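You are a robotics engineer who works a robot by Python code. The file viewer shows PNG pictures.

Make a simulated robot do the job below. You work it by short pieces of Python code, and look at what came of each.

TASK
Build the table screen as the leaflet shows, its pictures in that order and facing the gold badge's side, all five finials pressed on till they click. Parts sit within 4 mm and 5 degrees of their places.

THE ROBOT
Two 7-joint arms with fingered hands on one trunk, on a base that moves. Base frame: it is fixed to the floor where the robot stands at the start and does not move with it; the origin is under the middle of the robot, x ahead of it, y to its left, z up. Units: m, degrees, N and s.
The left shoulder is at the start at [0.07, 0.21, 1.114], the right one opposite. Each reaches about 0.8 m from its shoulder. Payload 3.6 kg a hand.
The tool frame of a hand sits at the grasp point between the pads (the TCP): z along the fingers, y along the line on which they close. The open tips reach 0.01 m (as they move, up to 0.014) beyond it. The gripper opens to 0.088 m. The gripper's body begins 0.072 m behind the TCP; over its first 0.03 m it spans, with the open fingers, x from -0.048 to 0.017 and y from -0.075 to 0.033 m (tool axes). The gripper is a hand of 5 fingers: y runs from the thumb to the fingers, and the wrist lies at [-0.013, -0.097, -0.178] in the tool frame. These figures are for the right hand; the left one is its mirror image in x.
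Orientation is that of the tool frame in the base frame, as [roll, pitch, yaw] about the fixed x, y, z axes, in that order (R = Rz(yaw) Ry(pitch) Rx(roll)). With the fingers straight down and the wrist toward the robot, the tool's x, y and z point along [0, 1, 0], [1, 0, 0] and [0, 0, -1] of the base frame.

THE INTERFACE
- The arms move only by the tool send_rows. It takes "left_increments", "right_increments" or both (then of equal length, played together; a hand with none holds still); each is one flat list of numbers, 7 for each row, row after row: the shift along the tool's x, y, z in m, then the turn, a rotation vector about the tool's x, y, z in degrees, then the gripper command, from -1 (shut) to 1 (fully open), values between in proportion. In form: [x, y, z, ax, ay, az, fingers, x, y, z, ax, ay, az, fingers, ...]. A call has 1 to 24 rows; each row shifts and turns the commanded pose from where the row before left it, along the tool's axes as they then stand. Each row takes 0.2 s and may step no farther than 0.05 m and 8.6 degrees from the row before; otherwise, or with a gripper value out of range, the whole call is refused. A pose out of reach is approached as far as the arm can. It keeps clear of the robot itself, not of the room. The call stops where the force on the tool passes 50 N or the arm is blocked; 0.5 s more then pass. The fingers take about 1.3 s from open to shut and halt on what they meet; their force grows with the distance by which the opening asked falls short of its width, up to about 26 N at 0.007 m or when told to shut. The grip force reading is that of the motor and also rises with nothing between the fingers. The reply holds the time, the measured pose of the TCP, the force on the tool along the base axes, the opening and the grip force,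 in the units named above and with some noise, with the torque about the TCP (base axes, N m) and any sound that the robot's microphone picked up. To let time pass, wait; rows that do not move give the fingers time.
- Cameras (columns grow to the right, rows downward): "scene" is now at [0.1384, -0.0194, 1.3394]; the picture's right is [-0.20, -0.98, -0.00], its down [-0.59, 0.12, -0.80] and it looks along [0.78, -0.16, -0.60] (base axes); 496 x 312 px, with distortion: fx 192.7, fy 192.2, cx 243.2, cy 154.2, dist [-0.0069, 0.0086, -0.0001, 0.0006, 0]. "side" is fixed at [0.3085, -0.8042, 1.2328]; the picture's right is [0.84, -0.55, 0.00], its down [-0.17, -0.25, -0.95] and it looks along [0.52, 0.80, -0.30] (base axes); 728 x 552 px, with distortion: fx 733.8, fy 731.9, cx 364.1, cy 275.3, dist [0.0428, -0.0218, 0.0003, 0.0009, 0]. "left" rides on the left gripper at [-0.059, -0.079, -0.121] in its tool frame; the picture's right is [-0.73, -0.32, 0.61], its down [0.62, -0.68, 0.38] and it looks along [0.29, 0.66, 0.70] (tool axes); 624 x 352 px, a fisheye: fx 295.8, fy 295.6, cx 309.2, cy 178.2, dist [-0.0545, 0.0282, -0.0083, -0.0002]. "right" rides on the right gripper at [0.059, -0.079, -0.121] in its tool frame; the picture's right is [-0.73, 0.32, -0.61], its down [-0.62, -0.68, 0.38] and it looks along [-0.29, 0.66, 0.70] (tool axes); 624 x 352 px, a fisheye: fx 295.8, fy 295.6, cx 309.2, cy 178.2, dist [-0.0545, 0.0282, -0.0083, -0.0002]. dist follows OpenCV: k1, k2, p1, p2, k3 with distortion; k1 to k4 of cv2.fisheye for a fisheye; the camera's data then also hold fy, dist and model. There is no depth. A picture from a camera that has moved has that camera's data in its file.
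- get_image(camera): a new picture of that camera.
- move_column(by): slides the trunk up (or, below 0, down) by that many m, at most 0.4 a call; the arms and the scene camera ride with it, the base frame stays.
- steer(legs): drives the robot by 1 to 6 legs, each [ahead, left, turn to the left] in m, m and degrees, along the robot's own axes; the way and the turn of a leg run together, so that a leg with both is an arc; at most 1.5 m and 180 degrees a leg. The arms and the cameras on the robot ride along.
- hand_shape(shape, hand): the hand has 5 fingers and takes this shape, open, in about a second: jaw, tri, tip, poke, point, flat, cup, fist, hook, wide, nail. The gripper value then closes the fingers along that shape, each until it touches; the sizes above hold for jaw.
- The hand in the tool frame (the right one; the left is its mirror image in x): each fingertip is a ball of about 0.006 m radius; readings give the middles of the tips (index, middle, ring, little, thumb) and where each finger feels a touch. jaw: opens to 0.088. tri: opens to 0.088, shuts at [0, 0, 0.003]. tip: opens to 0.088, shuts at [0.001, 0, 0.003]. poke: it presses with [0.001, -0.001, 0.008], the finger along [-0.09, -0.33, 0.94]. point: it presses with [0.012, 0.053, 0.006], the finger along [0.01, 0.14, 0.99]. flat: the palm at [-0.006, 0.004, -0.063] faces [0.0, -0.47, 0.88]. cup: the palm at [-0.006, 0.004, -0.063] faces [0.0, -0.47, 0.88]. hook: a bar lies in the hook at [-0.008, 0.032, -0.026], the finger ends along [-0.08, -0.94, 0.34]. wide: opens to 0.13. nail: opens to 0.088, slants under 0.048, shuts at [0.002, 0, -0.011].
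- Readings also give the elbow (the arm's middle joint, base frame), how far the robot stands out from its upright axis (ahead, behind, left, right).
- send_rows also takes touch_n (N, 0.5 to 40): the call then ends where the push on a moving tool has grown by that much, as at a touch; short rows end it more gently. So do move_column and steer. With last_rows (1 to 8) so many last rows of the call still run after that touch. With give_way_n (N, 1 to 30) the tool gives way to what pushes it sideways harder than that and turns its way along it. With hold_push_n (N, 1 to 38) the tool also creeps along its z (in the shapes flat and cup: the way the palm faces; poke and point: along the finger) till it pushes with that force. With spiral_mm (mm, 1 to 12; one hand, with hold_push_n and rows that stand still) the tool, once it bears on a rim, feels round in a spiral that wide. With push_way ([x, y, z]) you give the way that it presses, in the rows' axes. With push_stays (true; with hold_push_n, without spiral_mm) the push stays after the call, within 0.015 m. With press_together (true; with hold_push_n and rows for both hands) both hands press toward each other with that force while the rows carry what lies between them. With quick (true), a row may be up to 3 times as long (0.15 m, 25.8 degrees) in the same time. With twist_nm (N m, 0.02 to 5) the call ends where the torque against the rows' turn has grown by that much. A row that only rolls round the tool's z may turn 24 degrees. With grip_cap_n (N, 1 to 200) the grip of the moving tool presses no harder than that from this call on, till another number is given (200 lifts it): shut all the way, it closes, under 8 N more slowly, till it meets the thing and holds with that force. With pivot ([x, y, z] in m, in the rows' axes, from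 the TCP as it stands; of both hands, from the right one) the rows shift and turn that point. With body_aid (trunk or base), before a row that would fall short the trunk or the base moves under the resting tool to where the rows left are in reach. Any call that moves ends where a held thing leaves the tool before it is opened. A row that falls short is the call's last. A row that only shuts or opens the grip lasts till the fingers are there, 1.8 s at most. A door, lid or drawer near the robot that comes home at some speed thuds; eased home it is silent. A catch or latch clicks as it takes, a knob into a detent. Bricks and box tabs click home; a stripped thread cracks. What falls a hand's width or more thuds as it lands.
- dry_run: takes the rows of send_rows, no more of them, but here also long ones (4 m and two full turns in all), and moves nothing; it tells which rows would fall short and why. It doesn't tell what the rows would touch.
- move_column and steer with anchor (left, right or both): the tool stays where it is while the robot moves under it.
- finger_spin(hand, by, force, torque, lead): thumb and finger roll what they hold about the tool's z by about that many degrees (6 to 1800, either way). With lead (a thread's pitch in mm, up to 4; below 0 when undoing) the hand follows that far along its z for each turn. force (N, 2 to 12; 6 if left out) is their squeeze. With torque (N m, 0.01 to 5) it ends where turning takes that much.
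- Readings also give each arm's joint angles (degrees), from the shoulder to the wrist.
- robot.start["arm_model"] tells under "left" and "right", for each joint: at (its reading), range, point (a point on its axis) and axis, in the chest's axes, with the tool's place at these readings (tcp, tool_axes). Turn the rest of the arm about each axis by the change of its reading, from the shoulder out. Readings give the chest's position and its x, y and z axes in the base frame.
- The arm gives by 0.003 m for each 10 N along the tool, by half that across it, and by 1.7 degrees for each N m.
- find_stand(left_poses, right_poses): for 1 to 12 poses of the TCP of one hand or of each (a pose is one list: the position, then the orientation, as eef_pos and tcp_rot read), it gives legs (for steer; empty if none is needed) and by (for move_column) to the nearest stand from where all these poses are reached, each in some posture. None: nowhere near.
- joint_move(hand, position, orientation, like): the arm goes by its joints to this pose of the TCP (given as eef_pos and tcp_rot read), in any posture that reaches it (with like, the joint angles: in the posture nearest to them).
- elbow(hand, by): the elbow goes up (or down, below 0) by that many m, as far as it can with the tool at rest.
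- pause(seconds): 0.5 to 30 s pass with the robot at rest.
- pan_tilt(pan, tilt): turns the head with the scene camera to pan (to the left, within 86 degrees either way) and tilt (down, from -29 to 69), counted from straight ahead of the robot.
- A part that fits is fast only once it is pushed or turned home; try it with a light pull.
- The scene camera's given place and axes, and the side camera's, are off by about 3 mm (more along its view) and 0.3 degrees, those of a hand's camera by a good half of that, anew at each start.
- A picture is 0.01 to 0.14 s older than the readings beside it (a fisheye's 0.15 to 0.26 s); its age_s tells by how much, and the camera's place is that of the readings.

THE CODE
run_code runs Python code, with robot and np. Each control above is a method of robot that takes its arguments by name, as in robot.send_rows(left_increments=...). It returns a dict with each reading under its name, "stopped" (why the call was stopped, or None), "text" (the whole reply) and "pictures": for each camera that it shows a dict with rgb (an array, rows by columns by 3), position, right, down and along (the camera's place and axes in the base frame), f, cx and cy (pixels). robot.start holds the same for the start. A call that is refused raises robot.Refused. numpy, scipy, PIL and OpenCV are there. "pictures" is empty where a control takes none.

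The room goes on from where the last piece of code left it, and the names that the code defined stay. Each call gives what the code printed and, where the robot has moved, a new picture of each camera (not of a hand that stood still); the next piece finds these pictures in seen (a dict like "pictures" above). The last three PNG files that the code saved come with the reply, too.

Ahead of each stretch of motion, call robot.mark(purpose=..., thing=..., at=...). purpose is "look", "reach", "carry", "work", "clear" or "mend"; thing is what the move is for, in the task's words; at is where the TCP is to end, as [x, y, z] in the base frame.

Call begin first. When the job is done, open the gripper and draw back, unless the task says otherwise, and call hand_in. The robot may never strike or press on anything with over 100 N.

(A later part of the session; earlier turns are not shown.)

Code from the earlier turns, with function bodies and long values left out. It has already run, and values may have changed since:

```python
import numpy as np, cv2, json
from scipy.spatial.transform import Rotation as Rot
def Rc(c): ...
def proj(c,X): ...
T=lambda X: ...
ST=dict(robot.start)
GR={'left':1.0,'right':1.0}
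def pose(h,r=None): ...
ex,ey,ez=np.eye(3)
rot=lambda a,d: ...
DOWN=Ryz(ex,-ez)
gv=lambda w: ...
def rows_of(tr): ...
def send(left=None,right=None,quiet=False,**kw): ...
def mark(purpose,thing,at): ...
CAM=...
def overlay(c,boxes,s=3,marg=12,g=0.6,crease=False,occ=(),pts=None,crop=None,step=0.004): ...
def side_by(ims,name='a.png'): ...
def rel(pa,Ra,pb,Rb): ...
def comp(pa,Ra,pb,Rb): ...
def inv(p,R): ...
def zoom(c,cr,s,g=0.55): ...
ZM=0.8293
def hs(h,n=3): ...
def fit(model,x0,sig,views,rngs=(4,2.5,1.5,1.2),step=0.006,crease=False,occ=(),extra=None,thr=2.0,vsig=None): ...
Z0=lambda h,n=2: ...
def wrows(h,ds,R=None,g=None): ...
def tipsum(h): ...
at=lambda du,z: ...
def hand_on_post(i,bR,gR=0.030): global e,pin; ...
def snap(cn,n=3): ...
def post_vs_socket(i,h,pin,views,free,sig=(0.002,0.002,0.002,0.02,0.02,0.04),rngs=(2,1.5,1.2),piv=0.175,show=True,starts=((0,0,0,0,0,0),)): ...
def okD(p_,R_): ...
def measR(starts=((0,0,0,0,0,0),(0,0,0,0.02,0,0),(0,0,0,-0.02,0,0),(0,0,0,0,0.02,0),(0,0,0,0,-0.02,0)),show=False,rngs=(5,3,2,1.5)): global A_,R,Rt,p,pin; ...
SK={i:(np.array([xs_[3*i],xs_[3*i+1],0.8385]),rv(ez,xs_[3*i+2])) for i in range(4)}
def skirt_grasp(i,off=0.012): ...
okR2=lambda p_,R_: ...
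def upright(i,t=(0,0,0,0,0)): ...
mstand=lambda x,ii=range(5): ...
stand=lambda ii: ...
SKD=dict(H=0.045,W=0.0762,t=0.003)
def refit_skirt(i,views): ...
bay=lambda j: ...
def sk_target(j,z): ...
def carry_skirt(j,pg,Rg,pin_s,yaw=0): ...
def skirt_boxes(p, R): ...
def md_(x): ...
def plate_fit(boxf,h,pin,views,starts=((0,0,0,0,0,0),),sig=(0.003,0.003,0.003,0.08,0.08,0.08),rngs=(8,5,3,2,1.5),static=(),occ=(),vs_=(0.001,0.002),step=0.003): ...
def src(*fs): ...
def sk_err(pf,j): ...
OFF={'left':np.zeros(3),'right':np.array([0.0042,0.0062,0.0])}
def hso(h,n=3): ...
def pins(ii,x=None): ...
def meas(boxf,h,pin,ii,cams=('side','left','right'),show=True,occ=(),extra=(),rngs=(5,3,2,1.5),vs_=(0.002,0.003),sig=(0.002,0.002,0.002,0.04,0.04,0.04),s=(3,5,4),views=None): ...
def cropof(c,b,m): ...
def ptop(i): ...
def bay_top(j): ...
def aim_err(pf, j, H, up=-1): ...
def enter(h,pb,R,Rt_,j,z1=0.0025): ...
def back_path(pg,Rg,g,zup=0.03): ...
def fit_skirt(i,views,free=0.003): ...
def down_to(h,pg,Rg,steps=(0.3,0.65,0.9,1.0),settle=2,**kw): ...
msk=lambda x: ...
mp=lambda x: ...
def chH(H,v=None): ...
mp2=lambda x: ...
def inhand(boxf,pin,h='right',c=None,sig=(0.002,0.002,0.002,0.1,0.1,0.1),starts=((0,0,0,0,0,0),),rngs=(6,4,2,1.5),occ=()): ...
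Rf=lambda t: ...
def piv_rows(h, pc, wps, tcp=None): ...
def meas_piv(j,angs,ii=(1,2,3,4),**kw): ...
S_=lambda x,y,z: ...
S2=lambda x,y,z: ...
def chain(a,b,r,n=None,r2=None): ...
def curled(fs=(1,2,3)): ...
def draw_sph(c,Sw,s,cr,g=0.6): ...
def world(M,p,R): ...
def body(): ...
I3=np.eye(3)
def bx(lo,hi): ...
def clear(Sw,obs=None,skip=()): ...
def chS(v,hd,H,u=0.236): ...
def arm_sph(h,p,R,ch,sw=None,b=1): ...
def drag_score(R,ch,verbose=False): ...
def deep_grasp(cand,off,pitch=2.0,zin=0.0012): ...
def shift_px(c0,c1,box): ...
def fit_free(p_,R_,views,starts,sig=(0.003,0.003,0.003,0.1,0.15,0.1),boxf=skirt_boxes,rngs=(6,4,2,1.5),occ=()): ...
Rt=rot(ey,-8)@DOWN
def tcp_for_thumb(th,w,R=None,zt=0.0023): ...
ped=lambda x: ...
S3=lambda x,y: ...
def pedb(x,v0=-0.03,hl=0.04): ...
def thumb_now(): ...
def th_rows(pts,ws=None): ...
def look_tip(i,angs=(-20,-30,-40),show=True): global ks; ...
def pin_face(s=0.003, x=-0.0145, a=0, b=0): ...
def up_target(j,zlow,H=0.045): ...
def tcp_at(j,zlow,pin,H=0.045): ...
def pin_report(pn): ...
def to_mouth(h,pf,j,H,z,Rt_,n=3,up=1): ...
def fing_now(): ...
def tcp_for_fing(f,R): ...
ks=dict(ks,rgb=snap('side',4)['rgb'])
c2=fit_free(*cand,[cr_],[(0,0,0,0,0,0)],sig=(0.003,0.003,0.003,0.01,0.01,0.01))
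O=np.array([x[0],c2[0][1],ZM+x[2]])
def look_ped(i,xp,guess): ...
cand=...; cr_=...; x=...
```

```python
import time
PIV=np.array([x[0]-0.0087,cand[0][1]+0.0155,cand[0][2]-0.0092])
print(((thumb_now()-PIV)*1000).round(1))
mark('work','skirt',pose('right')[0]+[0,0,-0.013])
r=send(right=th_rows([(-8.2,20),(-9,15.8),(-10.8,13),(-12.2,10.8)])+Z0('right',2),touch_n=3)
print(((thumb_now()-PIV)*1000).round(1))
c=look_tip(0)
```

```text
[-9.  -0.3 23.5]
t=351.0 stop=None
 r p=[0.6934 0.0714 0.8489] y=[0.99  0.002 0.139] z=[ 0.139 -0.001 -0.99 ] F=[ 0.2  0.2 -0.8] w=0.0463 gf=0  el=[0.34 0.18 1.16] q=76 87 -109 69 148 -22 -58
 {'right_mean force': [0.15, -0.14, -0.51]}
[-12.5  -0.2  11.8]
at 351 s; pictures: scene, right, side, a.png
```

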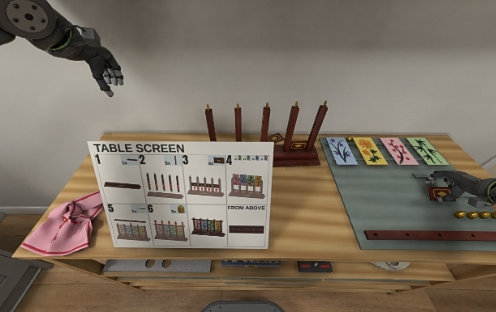

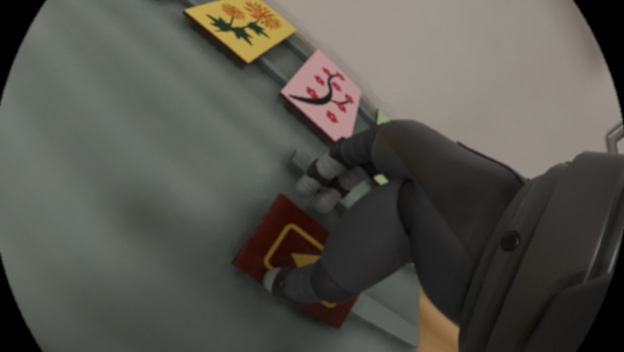

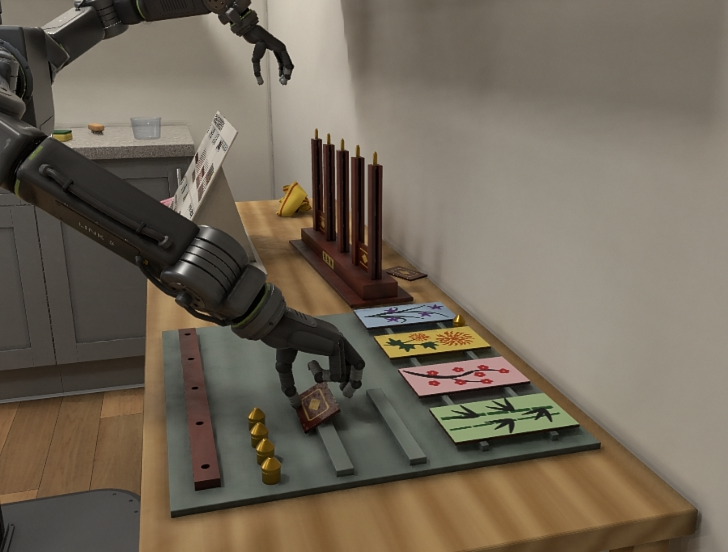

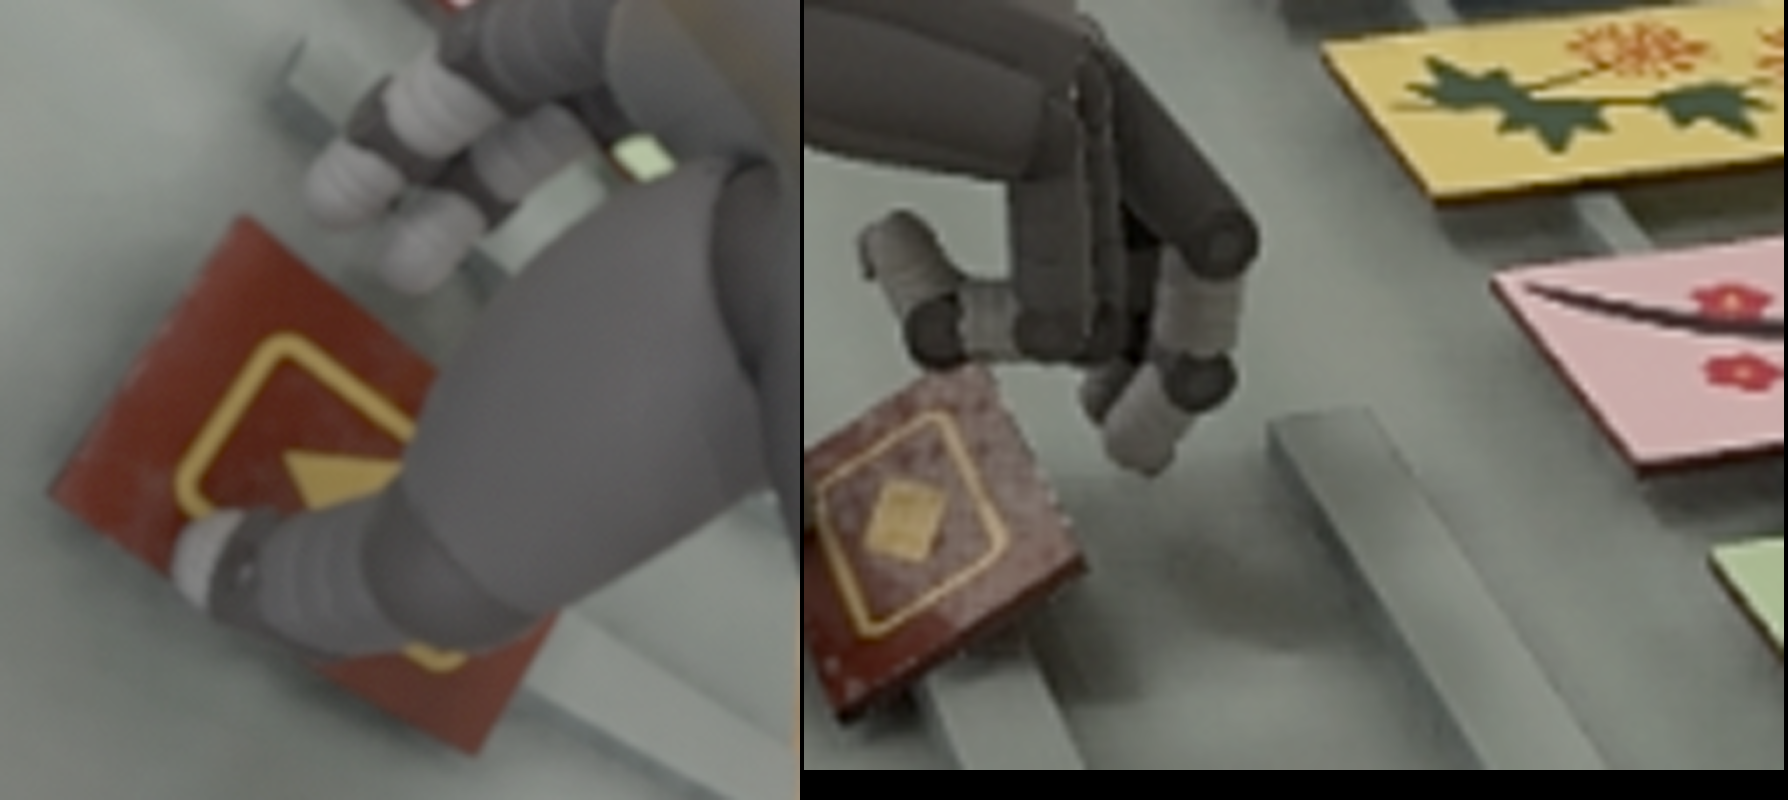

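```python
mark('reach','skirt',pose('right')[0]+[-0.015,0,0.003])
r=send(right=th_rows([(-15,10.8),(-14.5,10.8),(-14.2,11),(-14,11.5),(-14,12.8)],[.040,.035,.030,.025,.020]).__add__([[0,0,0,0,0,0,gv(0.020)]]*2),touch_n=4,grip_cap_n=9)
print(((thumb_now()-PIV)*1000).round(1),((fing_now()-PIV)*1000).round(1))
c=look_tip(0)
```

```text
t=353.0 stop=None
 r p=[0.6782 0.071  0.8471] y=[0.991 0.002 0.137] z=[ 0.137 -0.001 -0.991] F=[-0.3  0.4  0.6] w=0.0176 gf=4 x---x el=[0.34 0.18 1.16] q=75 89 -109 72 147 -21 -59
 {'right_mean force': [-0.11, 0.01, 0.04]}
[-6.4  0.2 15.7] [12.2 -0.9 16.6]
at 353 s; pictures: scene, right, side, a.png
```

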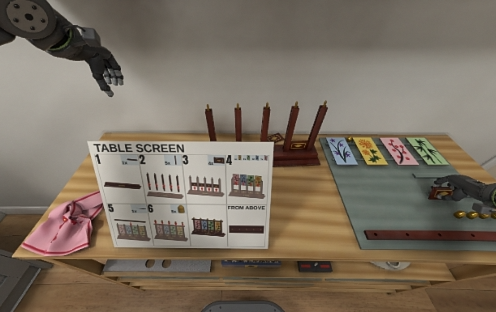

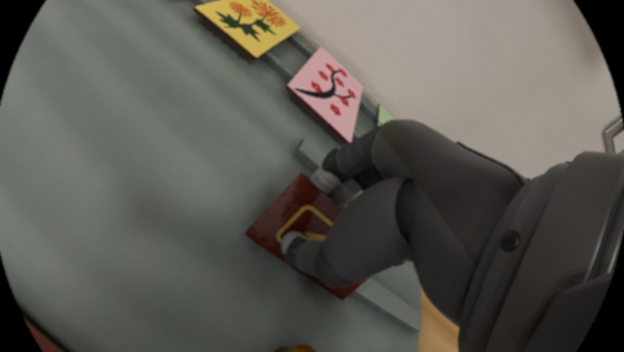

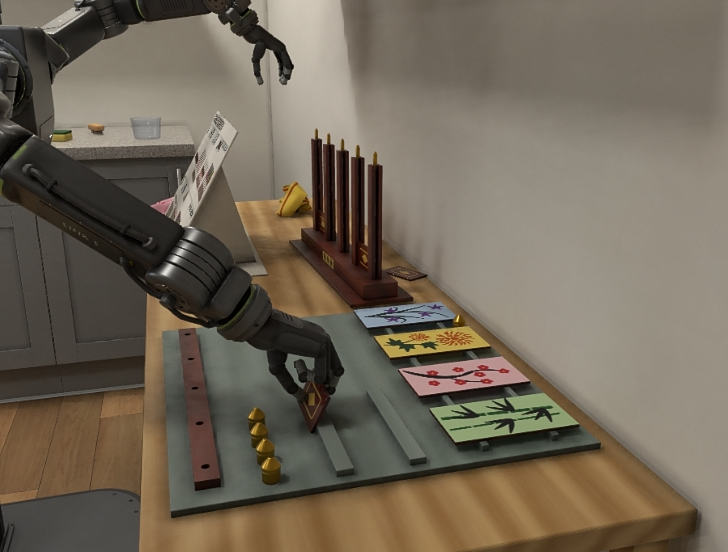

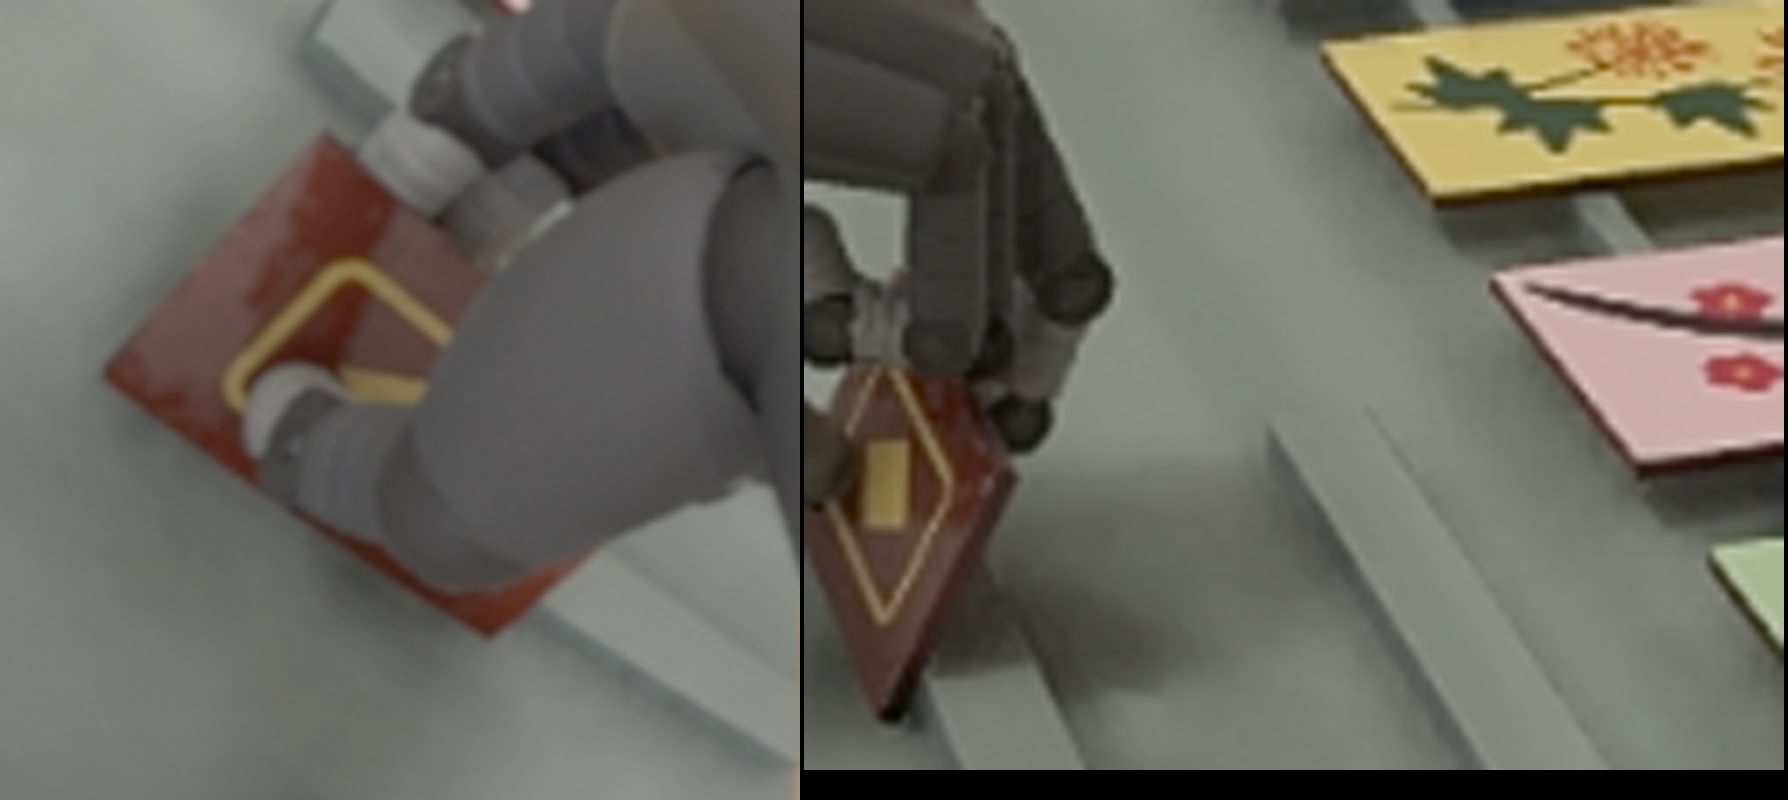

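```python
mark('carry','skirt',pose('right')[0]+[-0.004,0,0.028])
r=send(right=wrows('right',[[-.001,0,.002],[-.002,0,.004],[-.001,0,.006],[0,0,.008],[0,0,.008]],g=-1)+[[0,0,0,0,0,0,-1]]*4,grip_cap_n=6)
c=look_tip(0)
print(np.array(ST['right_fingertips']))
pf,pin_s=plate_fit(skirt_boxes,'right',pin_face(),[c,ks],starts=[(0,0,0,0,0,0),(0,0,0.004,0,0,0),(0,0,-0.004,0,0,0),(0.004,0,0,0,0,0),(-0.004,0,0,0,0,0)],sig=(0.004,0.004,0.004,0.15,0.15,0.15))
pin_report(pin_s)
fv=plate_fit.views
side_by([overlay(k,skirt_boxes(*pf),s=s_,marg=0,step=0.004,crop=cropof(k,skirt_boxes(*pf)[0],40 if k['name']!='side' else 25)) for k,s_ in zip(fv,(4,7))],'b.png')
```

```text
t=354.3 stop=stopped in row 4 (right hand): the held thing left the tool; the commanded pose is now the measured one
 r p=[0.6764 0.0728 0.8551] y=[0.99  0.002 0.139] z=[ 0.139  0.    -0.99 ] F=[ 0.3 -0.1  0.7] w=0.0030 gf=6 xx--x el=[0.33 0.18 1.17] q=76 91 -108 73 143 -21 -55
 {'stopped in row 4 (right hand)': 'the held thing left the tool; the commanded pose is now the measured one'}
[[ 0.007   0.0037  0.0031]
 [-0.0074  0.004   0.0041]
 [-0.0213 -0.006  -0.0475]
 [-0.0307 -0.0069 -0.0524]
 [-0.0002 -0.0109  0.0019]]
score 67 [(23, 0.12), (94, 0.34)] in hand moved [ 0.9 -5.9  5.9] [-5.  -3.3  1.7] sd [0.6 0.9 0.2] [0.2 0.3 0.5]
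   in hand [-13.6  -5.9   4.9] [-5.  -3.3  1.7]
at 354 s; pictures: scene, right, side, a.png, b.png
```

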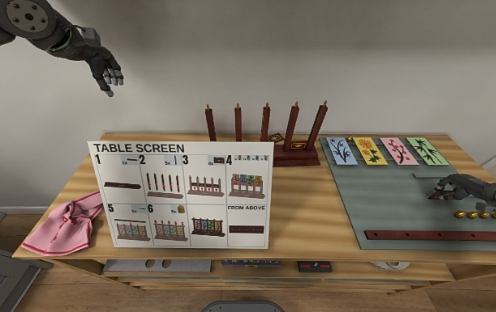

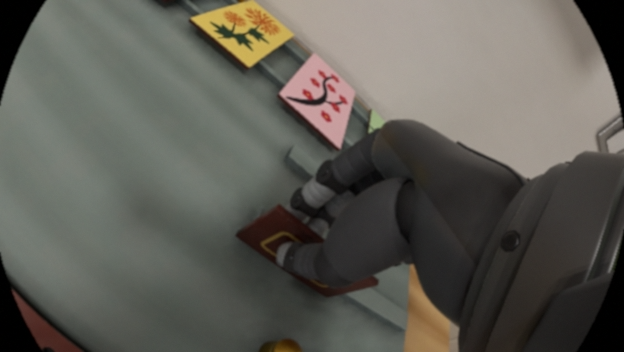

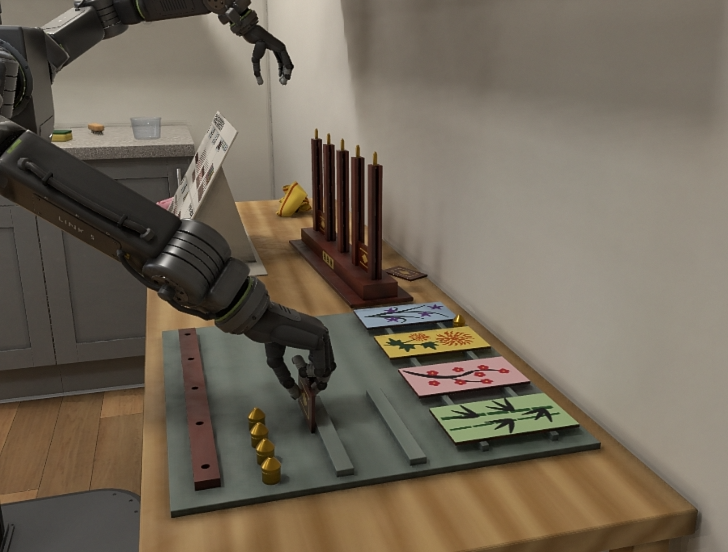

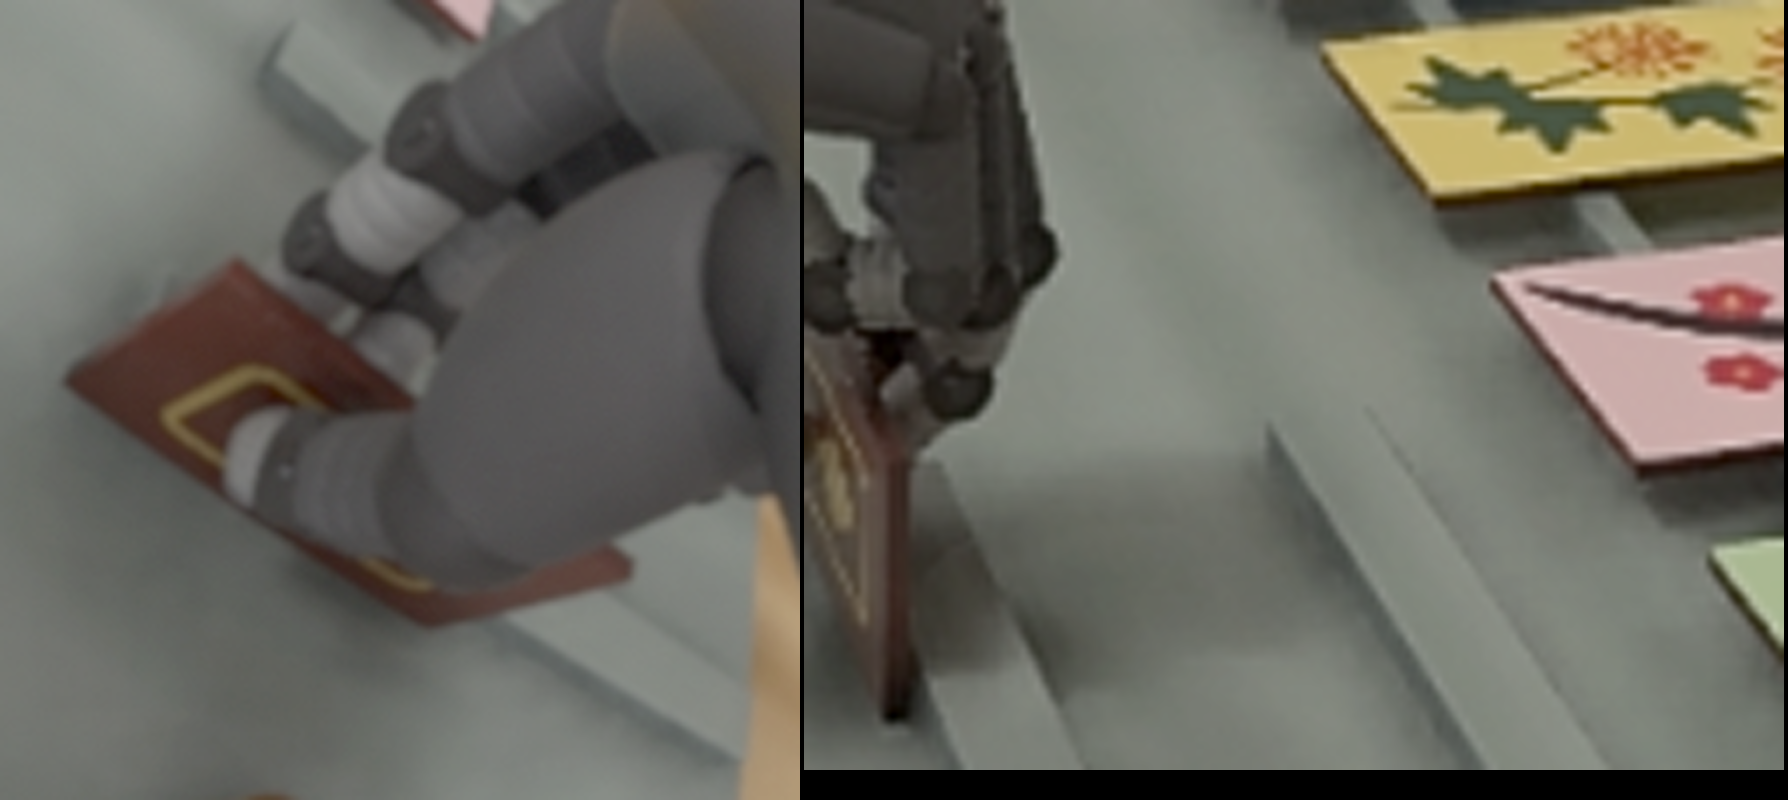

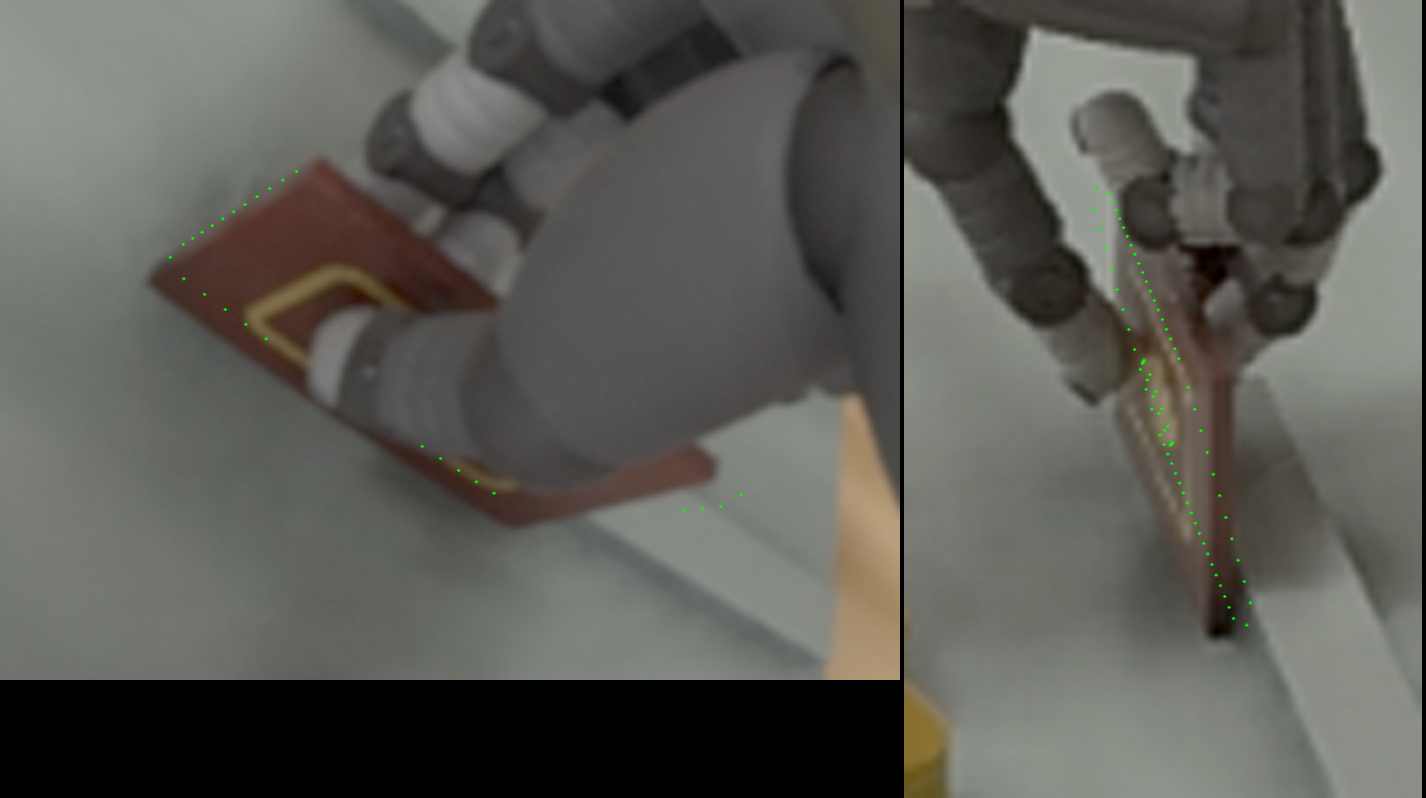

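```python
st_=[(a,b,c_,d,0,0) for a in (0,) for b in (-0.003,) for c_ in (0,0.004) for d in (-0.1,0,0.1)]
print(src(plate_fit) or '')
best=None
p,R=pose('right')
for a in (0,6,12):
  for s_ in (0.003,-0.001):
    for xx in (-0.0145,-0.011):
      g=pin_face(s_,xx,a,0);g=(g[0]+[0,-0.003,0],g[1])
      pf,pn=plate_fit(skirt_boxes,'right',g,[c,ks],sig=(0.004,0.004,0.004,0.15,0.15,0.15),rngs=(5,3,2,1.5))
      if best is None or fit.score>best[0]:best=(fit.score,pf,pn,plate_fit.views)
_,pf,pin_s,fv=best;pin_report(pin_s);print(pf)
side_by([overlay(k,skirt_boxes(*pf),s=s_,marg=0,step=0.004,crop=cropof(k,skirt_boxes(*pf)[0],40 if k['name']!='side' else 25)) for k,s_ in zip(fv,(4,7))],'b.png')
```

```text
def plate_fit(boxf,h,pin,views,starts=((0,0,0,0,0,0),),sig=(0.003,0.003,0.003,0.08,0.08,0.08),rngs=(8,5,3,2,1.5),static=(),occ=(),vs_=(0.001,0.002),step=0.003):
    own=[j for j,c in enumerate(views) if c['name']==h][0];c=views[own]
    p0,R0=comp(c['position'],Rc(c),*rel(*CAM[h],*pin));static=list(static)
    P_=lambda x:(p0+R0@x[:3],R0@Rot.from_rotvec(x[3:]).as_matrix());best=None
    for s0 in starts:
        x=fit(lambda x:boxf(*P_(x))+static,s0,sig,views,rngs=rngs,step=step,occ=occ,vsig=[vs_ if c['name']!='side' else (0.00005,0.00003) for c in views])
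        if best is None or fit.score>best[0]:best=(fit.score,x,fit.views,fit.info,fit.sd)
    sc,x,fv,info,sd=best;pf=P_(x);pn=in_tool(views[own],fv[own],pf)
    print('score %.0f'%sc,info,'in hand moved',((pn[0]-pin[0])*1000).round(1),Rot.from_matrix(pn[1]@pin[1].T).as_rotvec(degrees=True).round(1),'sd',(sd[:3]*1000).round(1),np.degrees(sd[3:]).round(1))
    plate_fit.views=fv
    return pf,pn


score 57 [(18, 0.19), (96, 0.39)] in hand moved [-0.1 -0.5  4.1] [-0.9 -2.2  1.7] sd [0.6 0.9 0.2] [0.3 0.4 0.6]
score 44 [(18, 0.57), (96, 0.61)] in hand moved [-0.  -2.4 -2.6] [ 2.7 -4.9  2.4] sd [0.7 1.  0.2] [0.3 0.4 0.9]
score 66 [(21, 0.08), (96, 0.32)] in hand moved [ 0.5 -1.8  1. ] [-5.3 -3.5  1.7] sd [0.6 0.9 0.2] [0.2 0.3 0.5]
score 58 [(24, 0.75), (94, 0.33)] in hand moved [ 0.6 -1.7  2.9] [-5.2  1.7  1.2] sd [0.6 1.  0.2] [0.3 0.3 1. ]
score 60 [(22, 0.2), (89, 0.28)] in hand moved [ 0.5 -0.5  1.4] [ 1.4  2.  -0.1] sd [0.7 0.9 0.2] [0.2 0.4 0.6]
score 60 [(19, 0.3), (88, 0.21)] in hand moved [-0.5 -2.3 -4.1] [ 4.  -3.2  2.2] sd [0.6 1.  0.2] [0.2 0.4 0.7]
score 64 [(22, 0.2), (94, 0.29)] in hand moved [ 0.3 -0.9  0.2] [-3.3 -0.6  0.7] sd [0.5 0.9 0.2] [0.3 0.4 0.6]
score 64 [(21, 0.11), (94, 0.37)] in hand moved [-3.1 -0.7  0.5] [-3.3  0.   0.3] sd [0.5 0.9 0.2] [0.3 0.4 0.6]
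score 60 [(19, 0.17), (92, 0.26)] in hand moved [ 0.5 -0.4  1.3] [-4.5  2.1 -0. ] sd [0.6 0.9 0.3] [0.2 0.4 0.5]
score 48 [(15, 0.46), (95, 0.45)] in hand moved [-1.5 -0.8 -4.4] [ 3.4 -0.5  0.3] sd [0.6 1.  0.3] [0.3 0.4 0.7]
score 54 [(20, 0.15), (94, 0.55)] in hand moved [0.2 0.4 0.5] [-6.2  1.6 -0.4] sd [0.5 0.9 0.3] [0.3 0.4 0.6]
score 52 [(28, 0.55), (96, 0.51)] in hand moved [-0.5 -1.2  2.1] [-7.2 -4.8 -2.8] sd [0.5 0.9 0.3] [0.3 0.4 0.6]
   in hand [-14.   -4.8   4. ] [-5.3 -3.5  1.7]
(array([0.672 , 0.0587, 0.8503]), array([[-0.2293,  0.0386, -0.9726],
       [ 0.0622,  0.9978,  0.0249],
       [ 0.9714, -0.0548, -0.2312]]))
at 354 s; pictures: b.png
```

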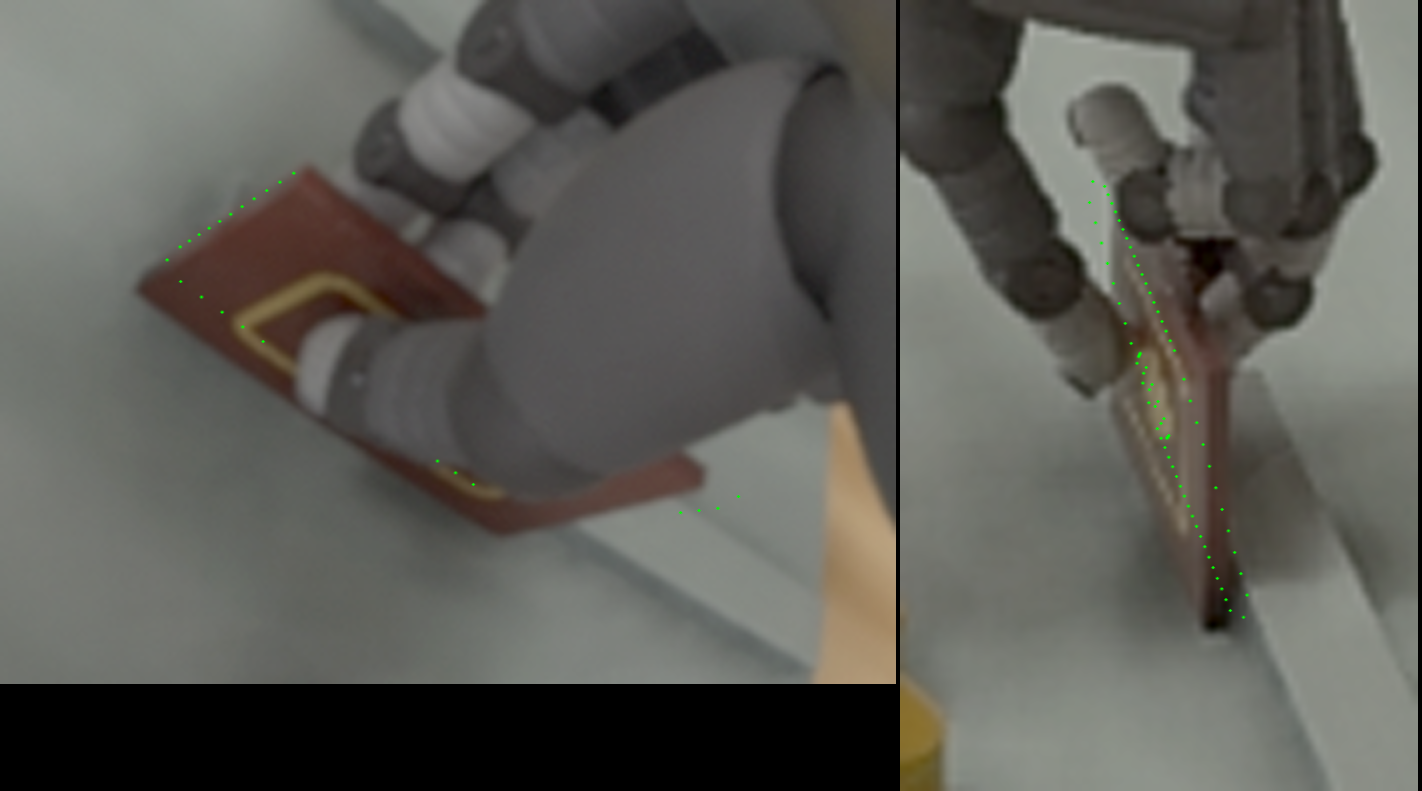

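```python
from scipy.optimize import least_squares
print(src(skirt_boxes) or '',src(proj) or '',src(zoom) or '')
def corner_fit(g,items,sig=(0.005,0.005,0.005,0.3,0.3,0.3)):
    P_=lambda x:(g[0]+x[:3],Rot.from_rotvec(x[3:]).as_matrix()@g[1])
    def res(x):
        p,R=P_(x);o=[]
        for cam,pt,px in items:o+=list(np.ravel(proj(cam,np.array([p+R@np.array(pt)])))-np.array(px))
        return np.r_[o,x/np.array(sig)*0.5]
    s=least_squares(res,np.zeros(6));print('res',s.fun[:-6].round(1));return P_(s.x)
zp=lambda px,o,s:(o[0]+(px[0]+.5)/s-.5,o[1]+(px[1]+.5)/s-.5)
it=[(c,(0.0225,0.038,0),zp((237,260),(220,140),4)),(c,(-0.0225,0.038,0.0015),zp((66,382),(220,140),4)),(c,(-0.0225,-0.038,0.0015),zp((430,627),(220,140),4)),(c,(0.0225,-0.038,0),zp((630,572),(220,140),4)),
    (ks,(0.0225,-0.038,0),zp((95,455),(300,330),7)),(ks,(-0.0225,-0.038,0),zp((92,718),(300,330),7))]
g=corner_fit(pf,it);print(g)
g2=rel(*pose('right'),*g);pin_report(g2)
pf,pin_s=plate_fit(skirt_boxes,'right',g2,[c,ks],rngs=(3,2,1.5));pin_report(pin_s);fv=plate_fit.views
side_by([overlay(k,skirt_boxes(*pf),s=s_,marg=0,step=0.004,crop=cropof(k,skirt_boxes(*pf)[0],40 if k['name']!='side' else 25)) for k,s_ in zip(fv,(4,7))],'b.png')
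```

```text
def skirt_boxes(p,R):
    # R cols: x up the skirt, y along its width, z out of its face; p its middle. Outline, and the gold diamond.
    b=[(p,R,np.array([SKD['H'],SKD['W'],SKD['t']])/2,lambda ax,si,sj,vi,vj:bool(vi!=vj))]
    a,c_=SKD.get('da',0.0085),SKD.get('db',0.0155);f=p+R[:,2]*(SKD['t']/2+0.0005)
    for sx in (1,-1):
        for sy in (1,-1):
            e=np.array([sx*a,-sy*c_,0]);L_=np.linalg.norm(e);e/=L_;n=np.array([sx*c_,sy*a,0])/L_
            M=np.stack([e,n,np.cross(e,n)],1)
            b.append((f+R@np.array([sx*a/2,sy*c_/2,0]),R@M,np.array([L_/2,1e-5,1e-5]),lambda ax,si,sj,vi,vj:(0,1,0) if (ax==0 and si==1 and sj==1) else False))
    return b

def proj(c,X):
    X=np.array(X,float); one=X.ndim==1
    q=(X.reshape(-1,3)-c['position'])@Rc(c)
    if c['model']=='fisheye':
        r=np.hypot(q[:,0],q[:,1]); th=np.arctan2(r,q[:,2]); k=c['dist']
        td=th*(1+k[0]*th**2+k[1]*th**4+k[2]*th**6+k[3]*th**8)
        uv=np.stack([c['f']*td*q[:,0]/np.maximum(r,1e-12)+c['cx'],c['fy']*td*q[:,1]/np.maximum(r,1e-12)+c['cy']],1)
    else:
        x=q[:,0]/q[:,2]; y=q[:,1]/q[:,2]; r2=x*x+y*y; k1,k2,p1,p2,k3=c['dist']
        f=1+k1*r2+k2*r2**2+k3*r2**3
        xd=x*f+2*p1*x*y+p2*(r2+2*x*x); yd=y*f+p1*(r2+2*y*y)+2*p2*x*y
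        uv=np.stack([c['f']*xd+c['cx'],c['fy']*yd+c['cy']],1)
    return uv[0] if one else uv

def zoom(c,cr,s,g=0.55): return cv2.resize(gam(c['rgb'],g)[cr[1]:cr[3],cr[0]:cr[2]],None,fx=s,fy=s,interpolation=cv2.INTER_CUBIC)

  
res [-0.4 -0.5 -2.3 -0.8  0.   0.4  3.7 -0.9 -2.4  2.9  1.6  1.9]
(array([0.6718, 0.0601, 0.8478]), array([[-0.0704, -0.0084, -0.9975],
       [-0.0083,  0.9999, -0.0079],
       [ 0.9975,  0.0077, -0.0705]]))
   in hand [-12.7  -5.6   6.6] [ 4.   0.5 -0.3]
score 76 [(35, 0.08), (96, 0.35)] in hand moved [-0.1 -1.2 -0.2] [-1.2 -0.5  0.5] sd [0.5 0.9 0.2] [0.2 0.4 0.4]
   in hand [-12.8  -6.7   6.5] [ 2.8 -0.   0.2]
at 354 s; pictures: b.png
```

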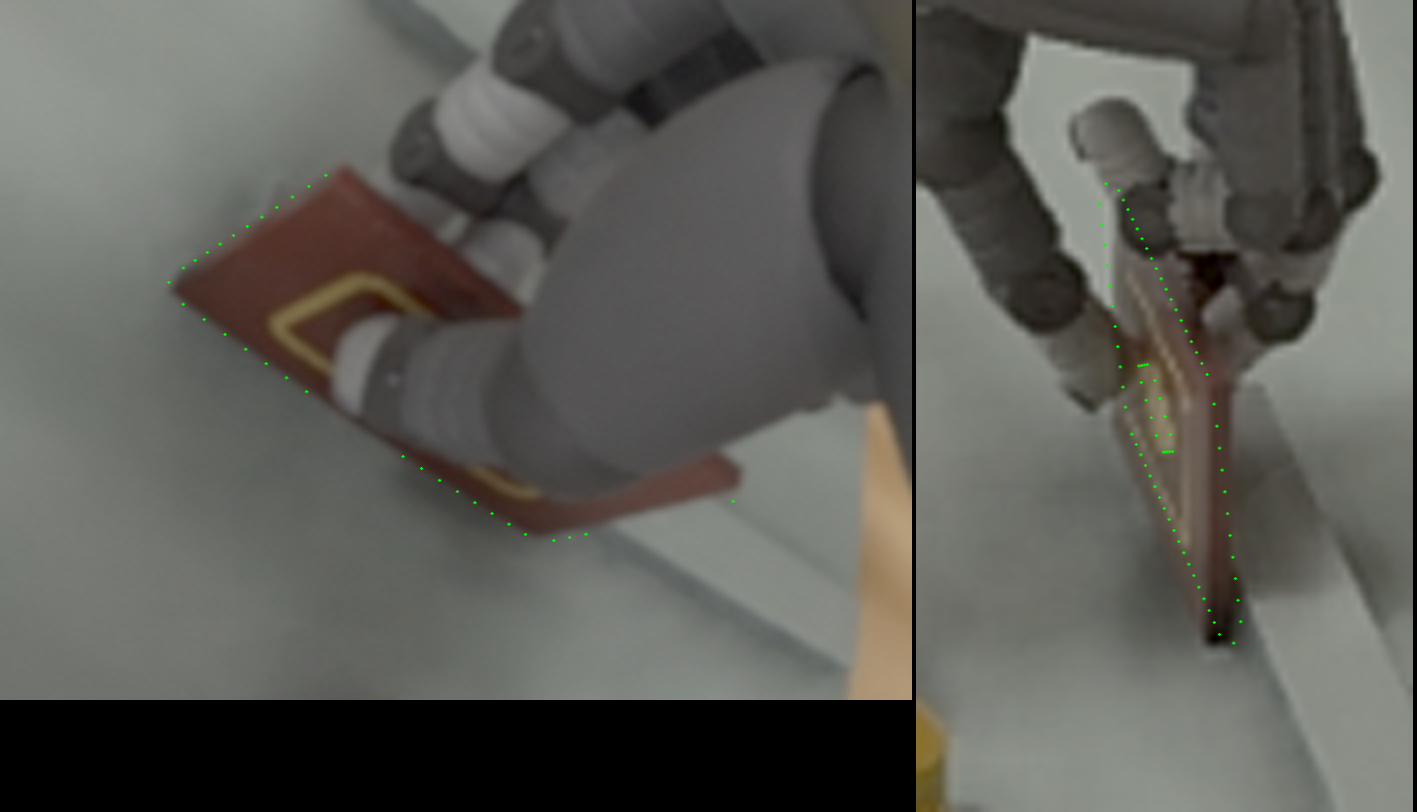

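```python
print(SKD,OFF)
def corner_fit(g,items,sig=(0.005,0.005,0.005,0.3,0.3,0.3)):
    P_=lambda x:(g[0]+g[1]@x[:3],g[1]@Rot.from_rotvec(x[3:]).as_matrix())
    def res(x):
        p,R=P_(x);o=[]
        for cam,pt,px in items:o+=list(np.ravel(proj(cam,np.array([p+R@np.array(pt)])))-np.array(px))
        return np.r_[o,x/np.array(sig)*0.5]
    s=least_squares(res,np.zeros(6));print('res',s.fun[:-6].round(1));return P_(s.x)
g0=pin_face(0.0,-0.013,3,0);g0=(g0[0]+[0,-0.0035,0],g0[1])
tc=comp(c['position'],Rc(c),*inv(*CAM['right']));print(tc[0],pose('right')[0])
for sg in (0.0005,0.005):
    g=corner_fit(comp(*tc,*g0),it[:4],(0.005,0.005,sg,0.3,0.3,0.3));g2=rel(*tc,*g);pin_report(g2);print(g[0])
pf,pin_s=plate_fit(skirt_boxes,'right',g2,[c],rngs=(3,2,1.5));pin_report(pin_s);fv=plate_fit.views
side_by([overlay(k,skirt_boxes(*pf),s=s_,marg=0,step=0.004,crop=cropof(k,skirt_boxes(*pf)[0],40 if k['name']!='side' else 25)) for k,s_ in zip([fv[0],ks],(4,7))],'b.png')
```

```text
{'H': 0.045, 'W': 0.0762, 't': 0.003, 'da': np.float64(0.007978626588274083), 'db': np.float64(0.015336592496344737)} {'left': array([ 0.0029, -0.0002, -0.0022]), 'right': array([ 0.0029,  0.0027, -0.0011])}
[0.6764 0.0728 0.8551] [0.6764 0.0728 0.8551]
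res [-0.3  0.6 -0.  -0.6 -0.7  0.7  1.  -0.4]
   in hand [-14.9  -3.4  11. ] [ 3.9 -0.2  0.9]
[0.6746 0.0579 0.8437]
res [-0.3  0.5  0.3 -0.6 -0.7  0.6  0.7 -0.6]
   in hand [-15.2  -3.   11.6] [ 4.  -0.3  1.1]
[0.6751 0.0576 0.8432]
score 28 [(35, 0.07)] in hand moved [ 1.4 -2.1 -1.2] [-1.3  0.  -0.7] sd [2.2 1.  1.2] [0.7 3.1 1.3]
   in hand [-13.7  -5.   10.4] [ 2.6 -0.3  0.4]
at 354 s; pictures: b.png
```

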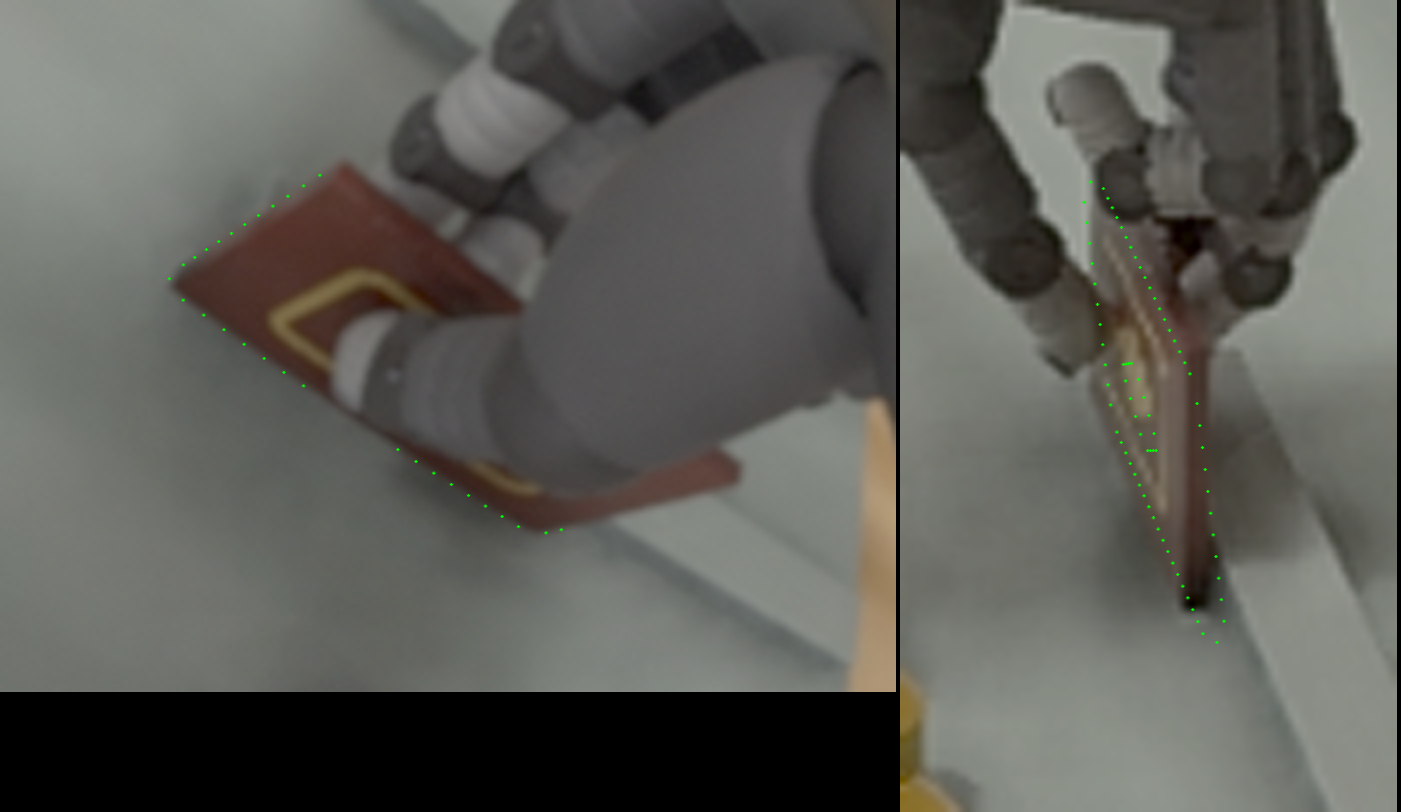

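```python
p,R=pose('right');tips=np.array(ST['right_fingertips']);W_=p+tips@R.T
im=zoom(ks,(280,340,360,440),9,0.6).copy()
for t in W_:
    q=proj(ks,t);cv2.circle(im,(int((q[0]-280+.5)*9),int((q[1]-340+.5)*9)),int(0.006*733/np.linalg.norm(t-ks['position'])*9),(0,255,0),1)
c2=hs('right',3)
im2=zoom(c2,(220,140,420,340),4,0.6).copy()
for t in W_:
    q=proj(c2,t);cv2.circle(im2,(int((q[0]-220+.5)*4),int((q[1]-140+.5)*4)),int(0.006*295/np.linalg.norm(t-c2['position'])*4),(0,255,0),1)
side_by([im,im2],'a.png');print(p,W_)
xx=fit(pedb,[x[0],0.0173,x[2],0],[0.003,0.0001,0.003,0.003],[c2],rngs=(5,3,2,1.5),step=0.002,thr=0.6);print(xx)
```

```text
Traceback (most recent call last):
  File "code178", line 5, in <module>
    c2=hs('right',3)
  File "code31", line 23, in hs
    c=snap(h,n);c['mask']=handmask(c,h,0);return c
  File "code81", line 6, in snap
    c=_snap(cn,n)
  File "code29", line 7, in snap
    c=tc(avg(cn,n))
TypeError: 'tuple' object is not callable
at 354 s; pictures: none, as the robot has not moved
```

```python
import linecache,re
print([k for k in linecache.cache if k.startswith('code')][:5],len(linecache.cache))
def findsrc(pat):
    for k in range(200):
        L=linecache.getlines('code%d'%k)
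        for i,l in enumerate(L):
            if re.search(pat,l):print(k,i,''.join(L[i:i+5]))
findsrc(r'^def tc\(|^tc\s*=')
```

```text
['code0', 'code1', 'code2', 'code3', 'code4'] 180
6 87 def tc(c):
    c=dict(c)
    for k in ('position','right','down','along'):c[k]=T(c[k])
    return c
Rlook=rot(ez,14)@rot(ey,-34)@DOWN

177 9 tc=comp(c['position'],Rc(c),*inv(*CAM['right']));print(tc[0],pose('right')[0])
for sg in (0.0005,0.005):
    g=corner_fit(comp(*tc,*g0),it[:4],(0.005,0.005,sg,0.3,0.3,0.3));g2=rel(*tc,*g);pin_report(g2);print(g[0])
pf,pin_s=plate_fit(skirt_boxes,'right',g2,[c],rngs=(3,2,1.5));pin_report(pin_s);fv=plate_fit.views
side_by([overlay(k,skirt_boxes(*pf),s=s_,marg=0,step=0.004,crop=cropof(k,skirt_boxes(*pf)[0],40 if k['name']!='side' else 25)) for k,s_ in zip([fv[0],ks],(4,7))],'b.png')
at 354 s; pictures: none, as the robot has not moved
```

```python
def tc(c):
    c=dict(c)
    for k in ('position','right','down','along'):c[k]=T(c[k])
    return c
c2=hs('right',3)
im2=zoom(c2,(220,140,420,340),4,0.6).copy()
for t in W_:
    q=proj(c2,t);cv2.circle(im2,(int((q[0]-220+.5)*4),int((q[1]-140+.5)*4)),int(0.006*295/np.linalg.norm(t-c2['position'])*4),(0,255,0),1)
side_by([im,im2],'a.png');print(p,W_)
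xx=fit(pedb,[x[0],0.0173,x[2],0],[0.003,0.0001,0.003,0.003],[c2],rngs=(5,3,2,1.5),step=0.002,thr=0.6);print(xx)
```

```text
[0.6764 0.0728 0.8551] [[0.6805 0.0798 0.8525]
 [0.6809 0.0654 0.8516]
 [0.6639 0.0515 0.9013]
 [0.6623 0.0421 0.906 ]
 [0.6659 0.0726 0.8517]]
[ 0.6862  0.0173 -0.0047 -0.001 ]
at 354 s; pictures: a.png
```

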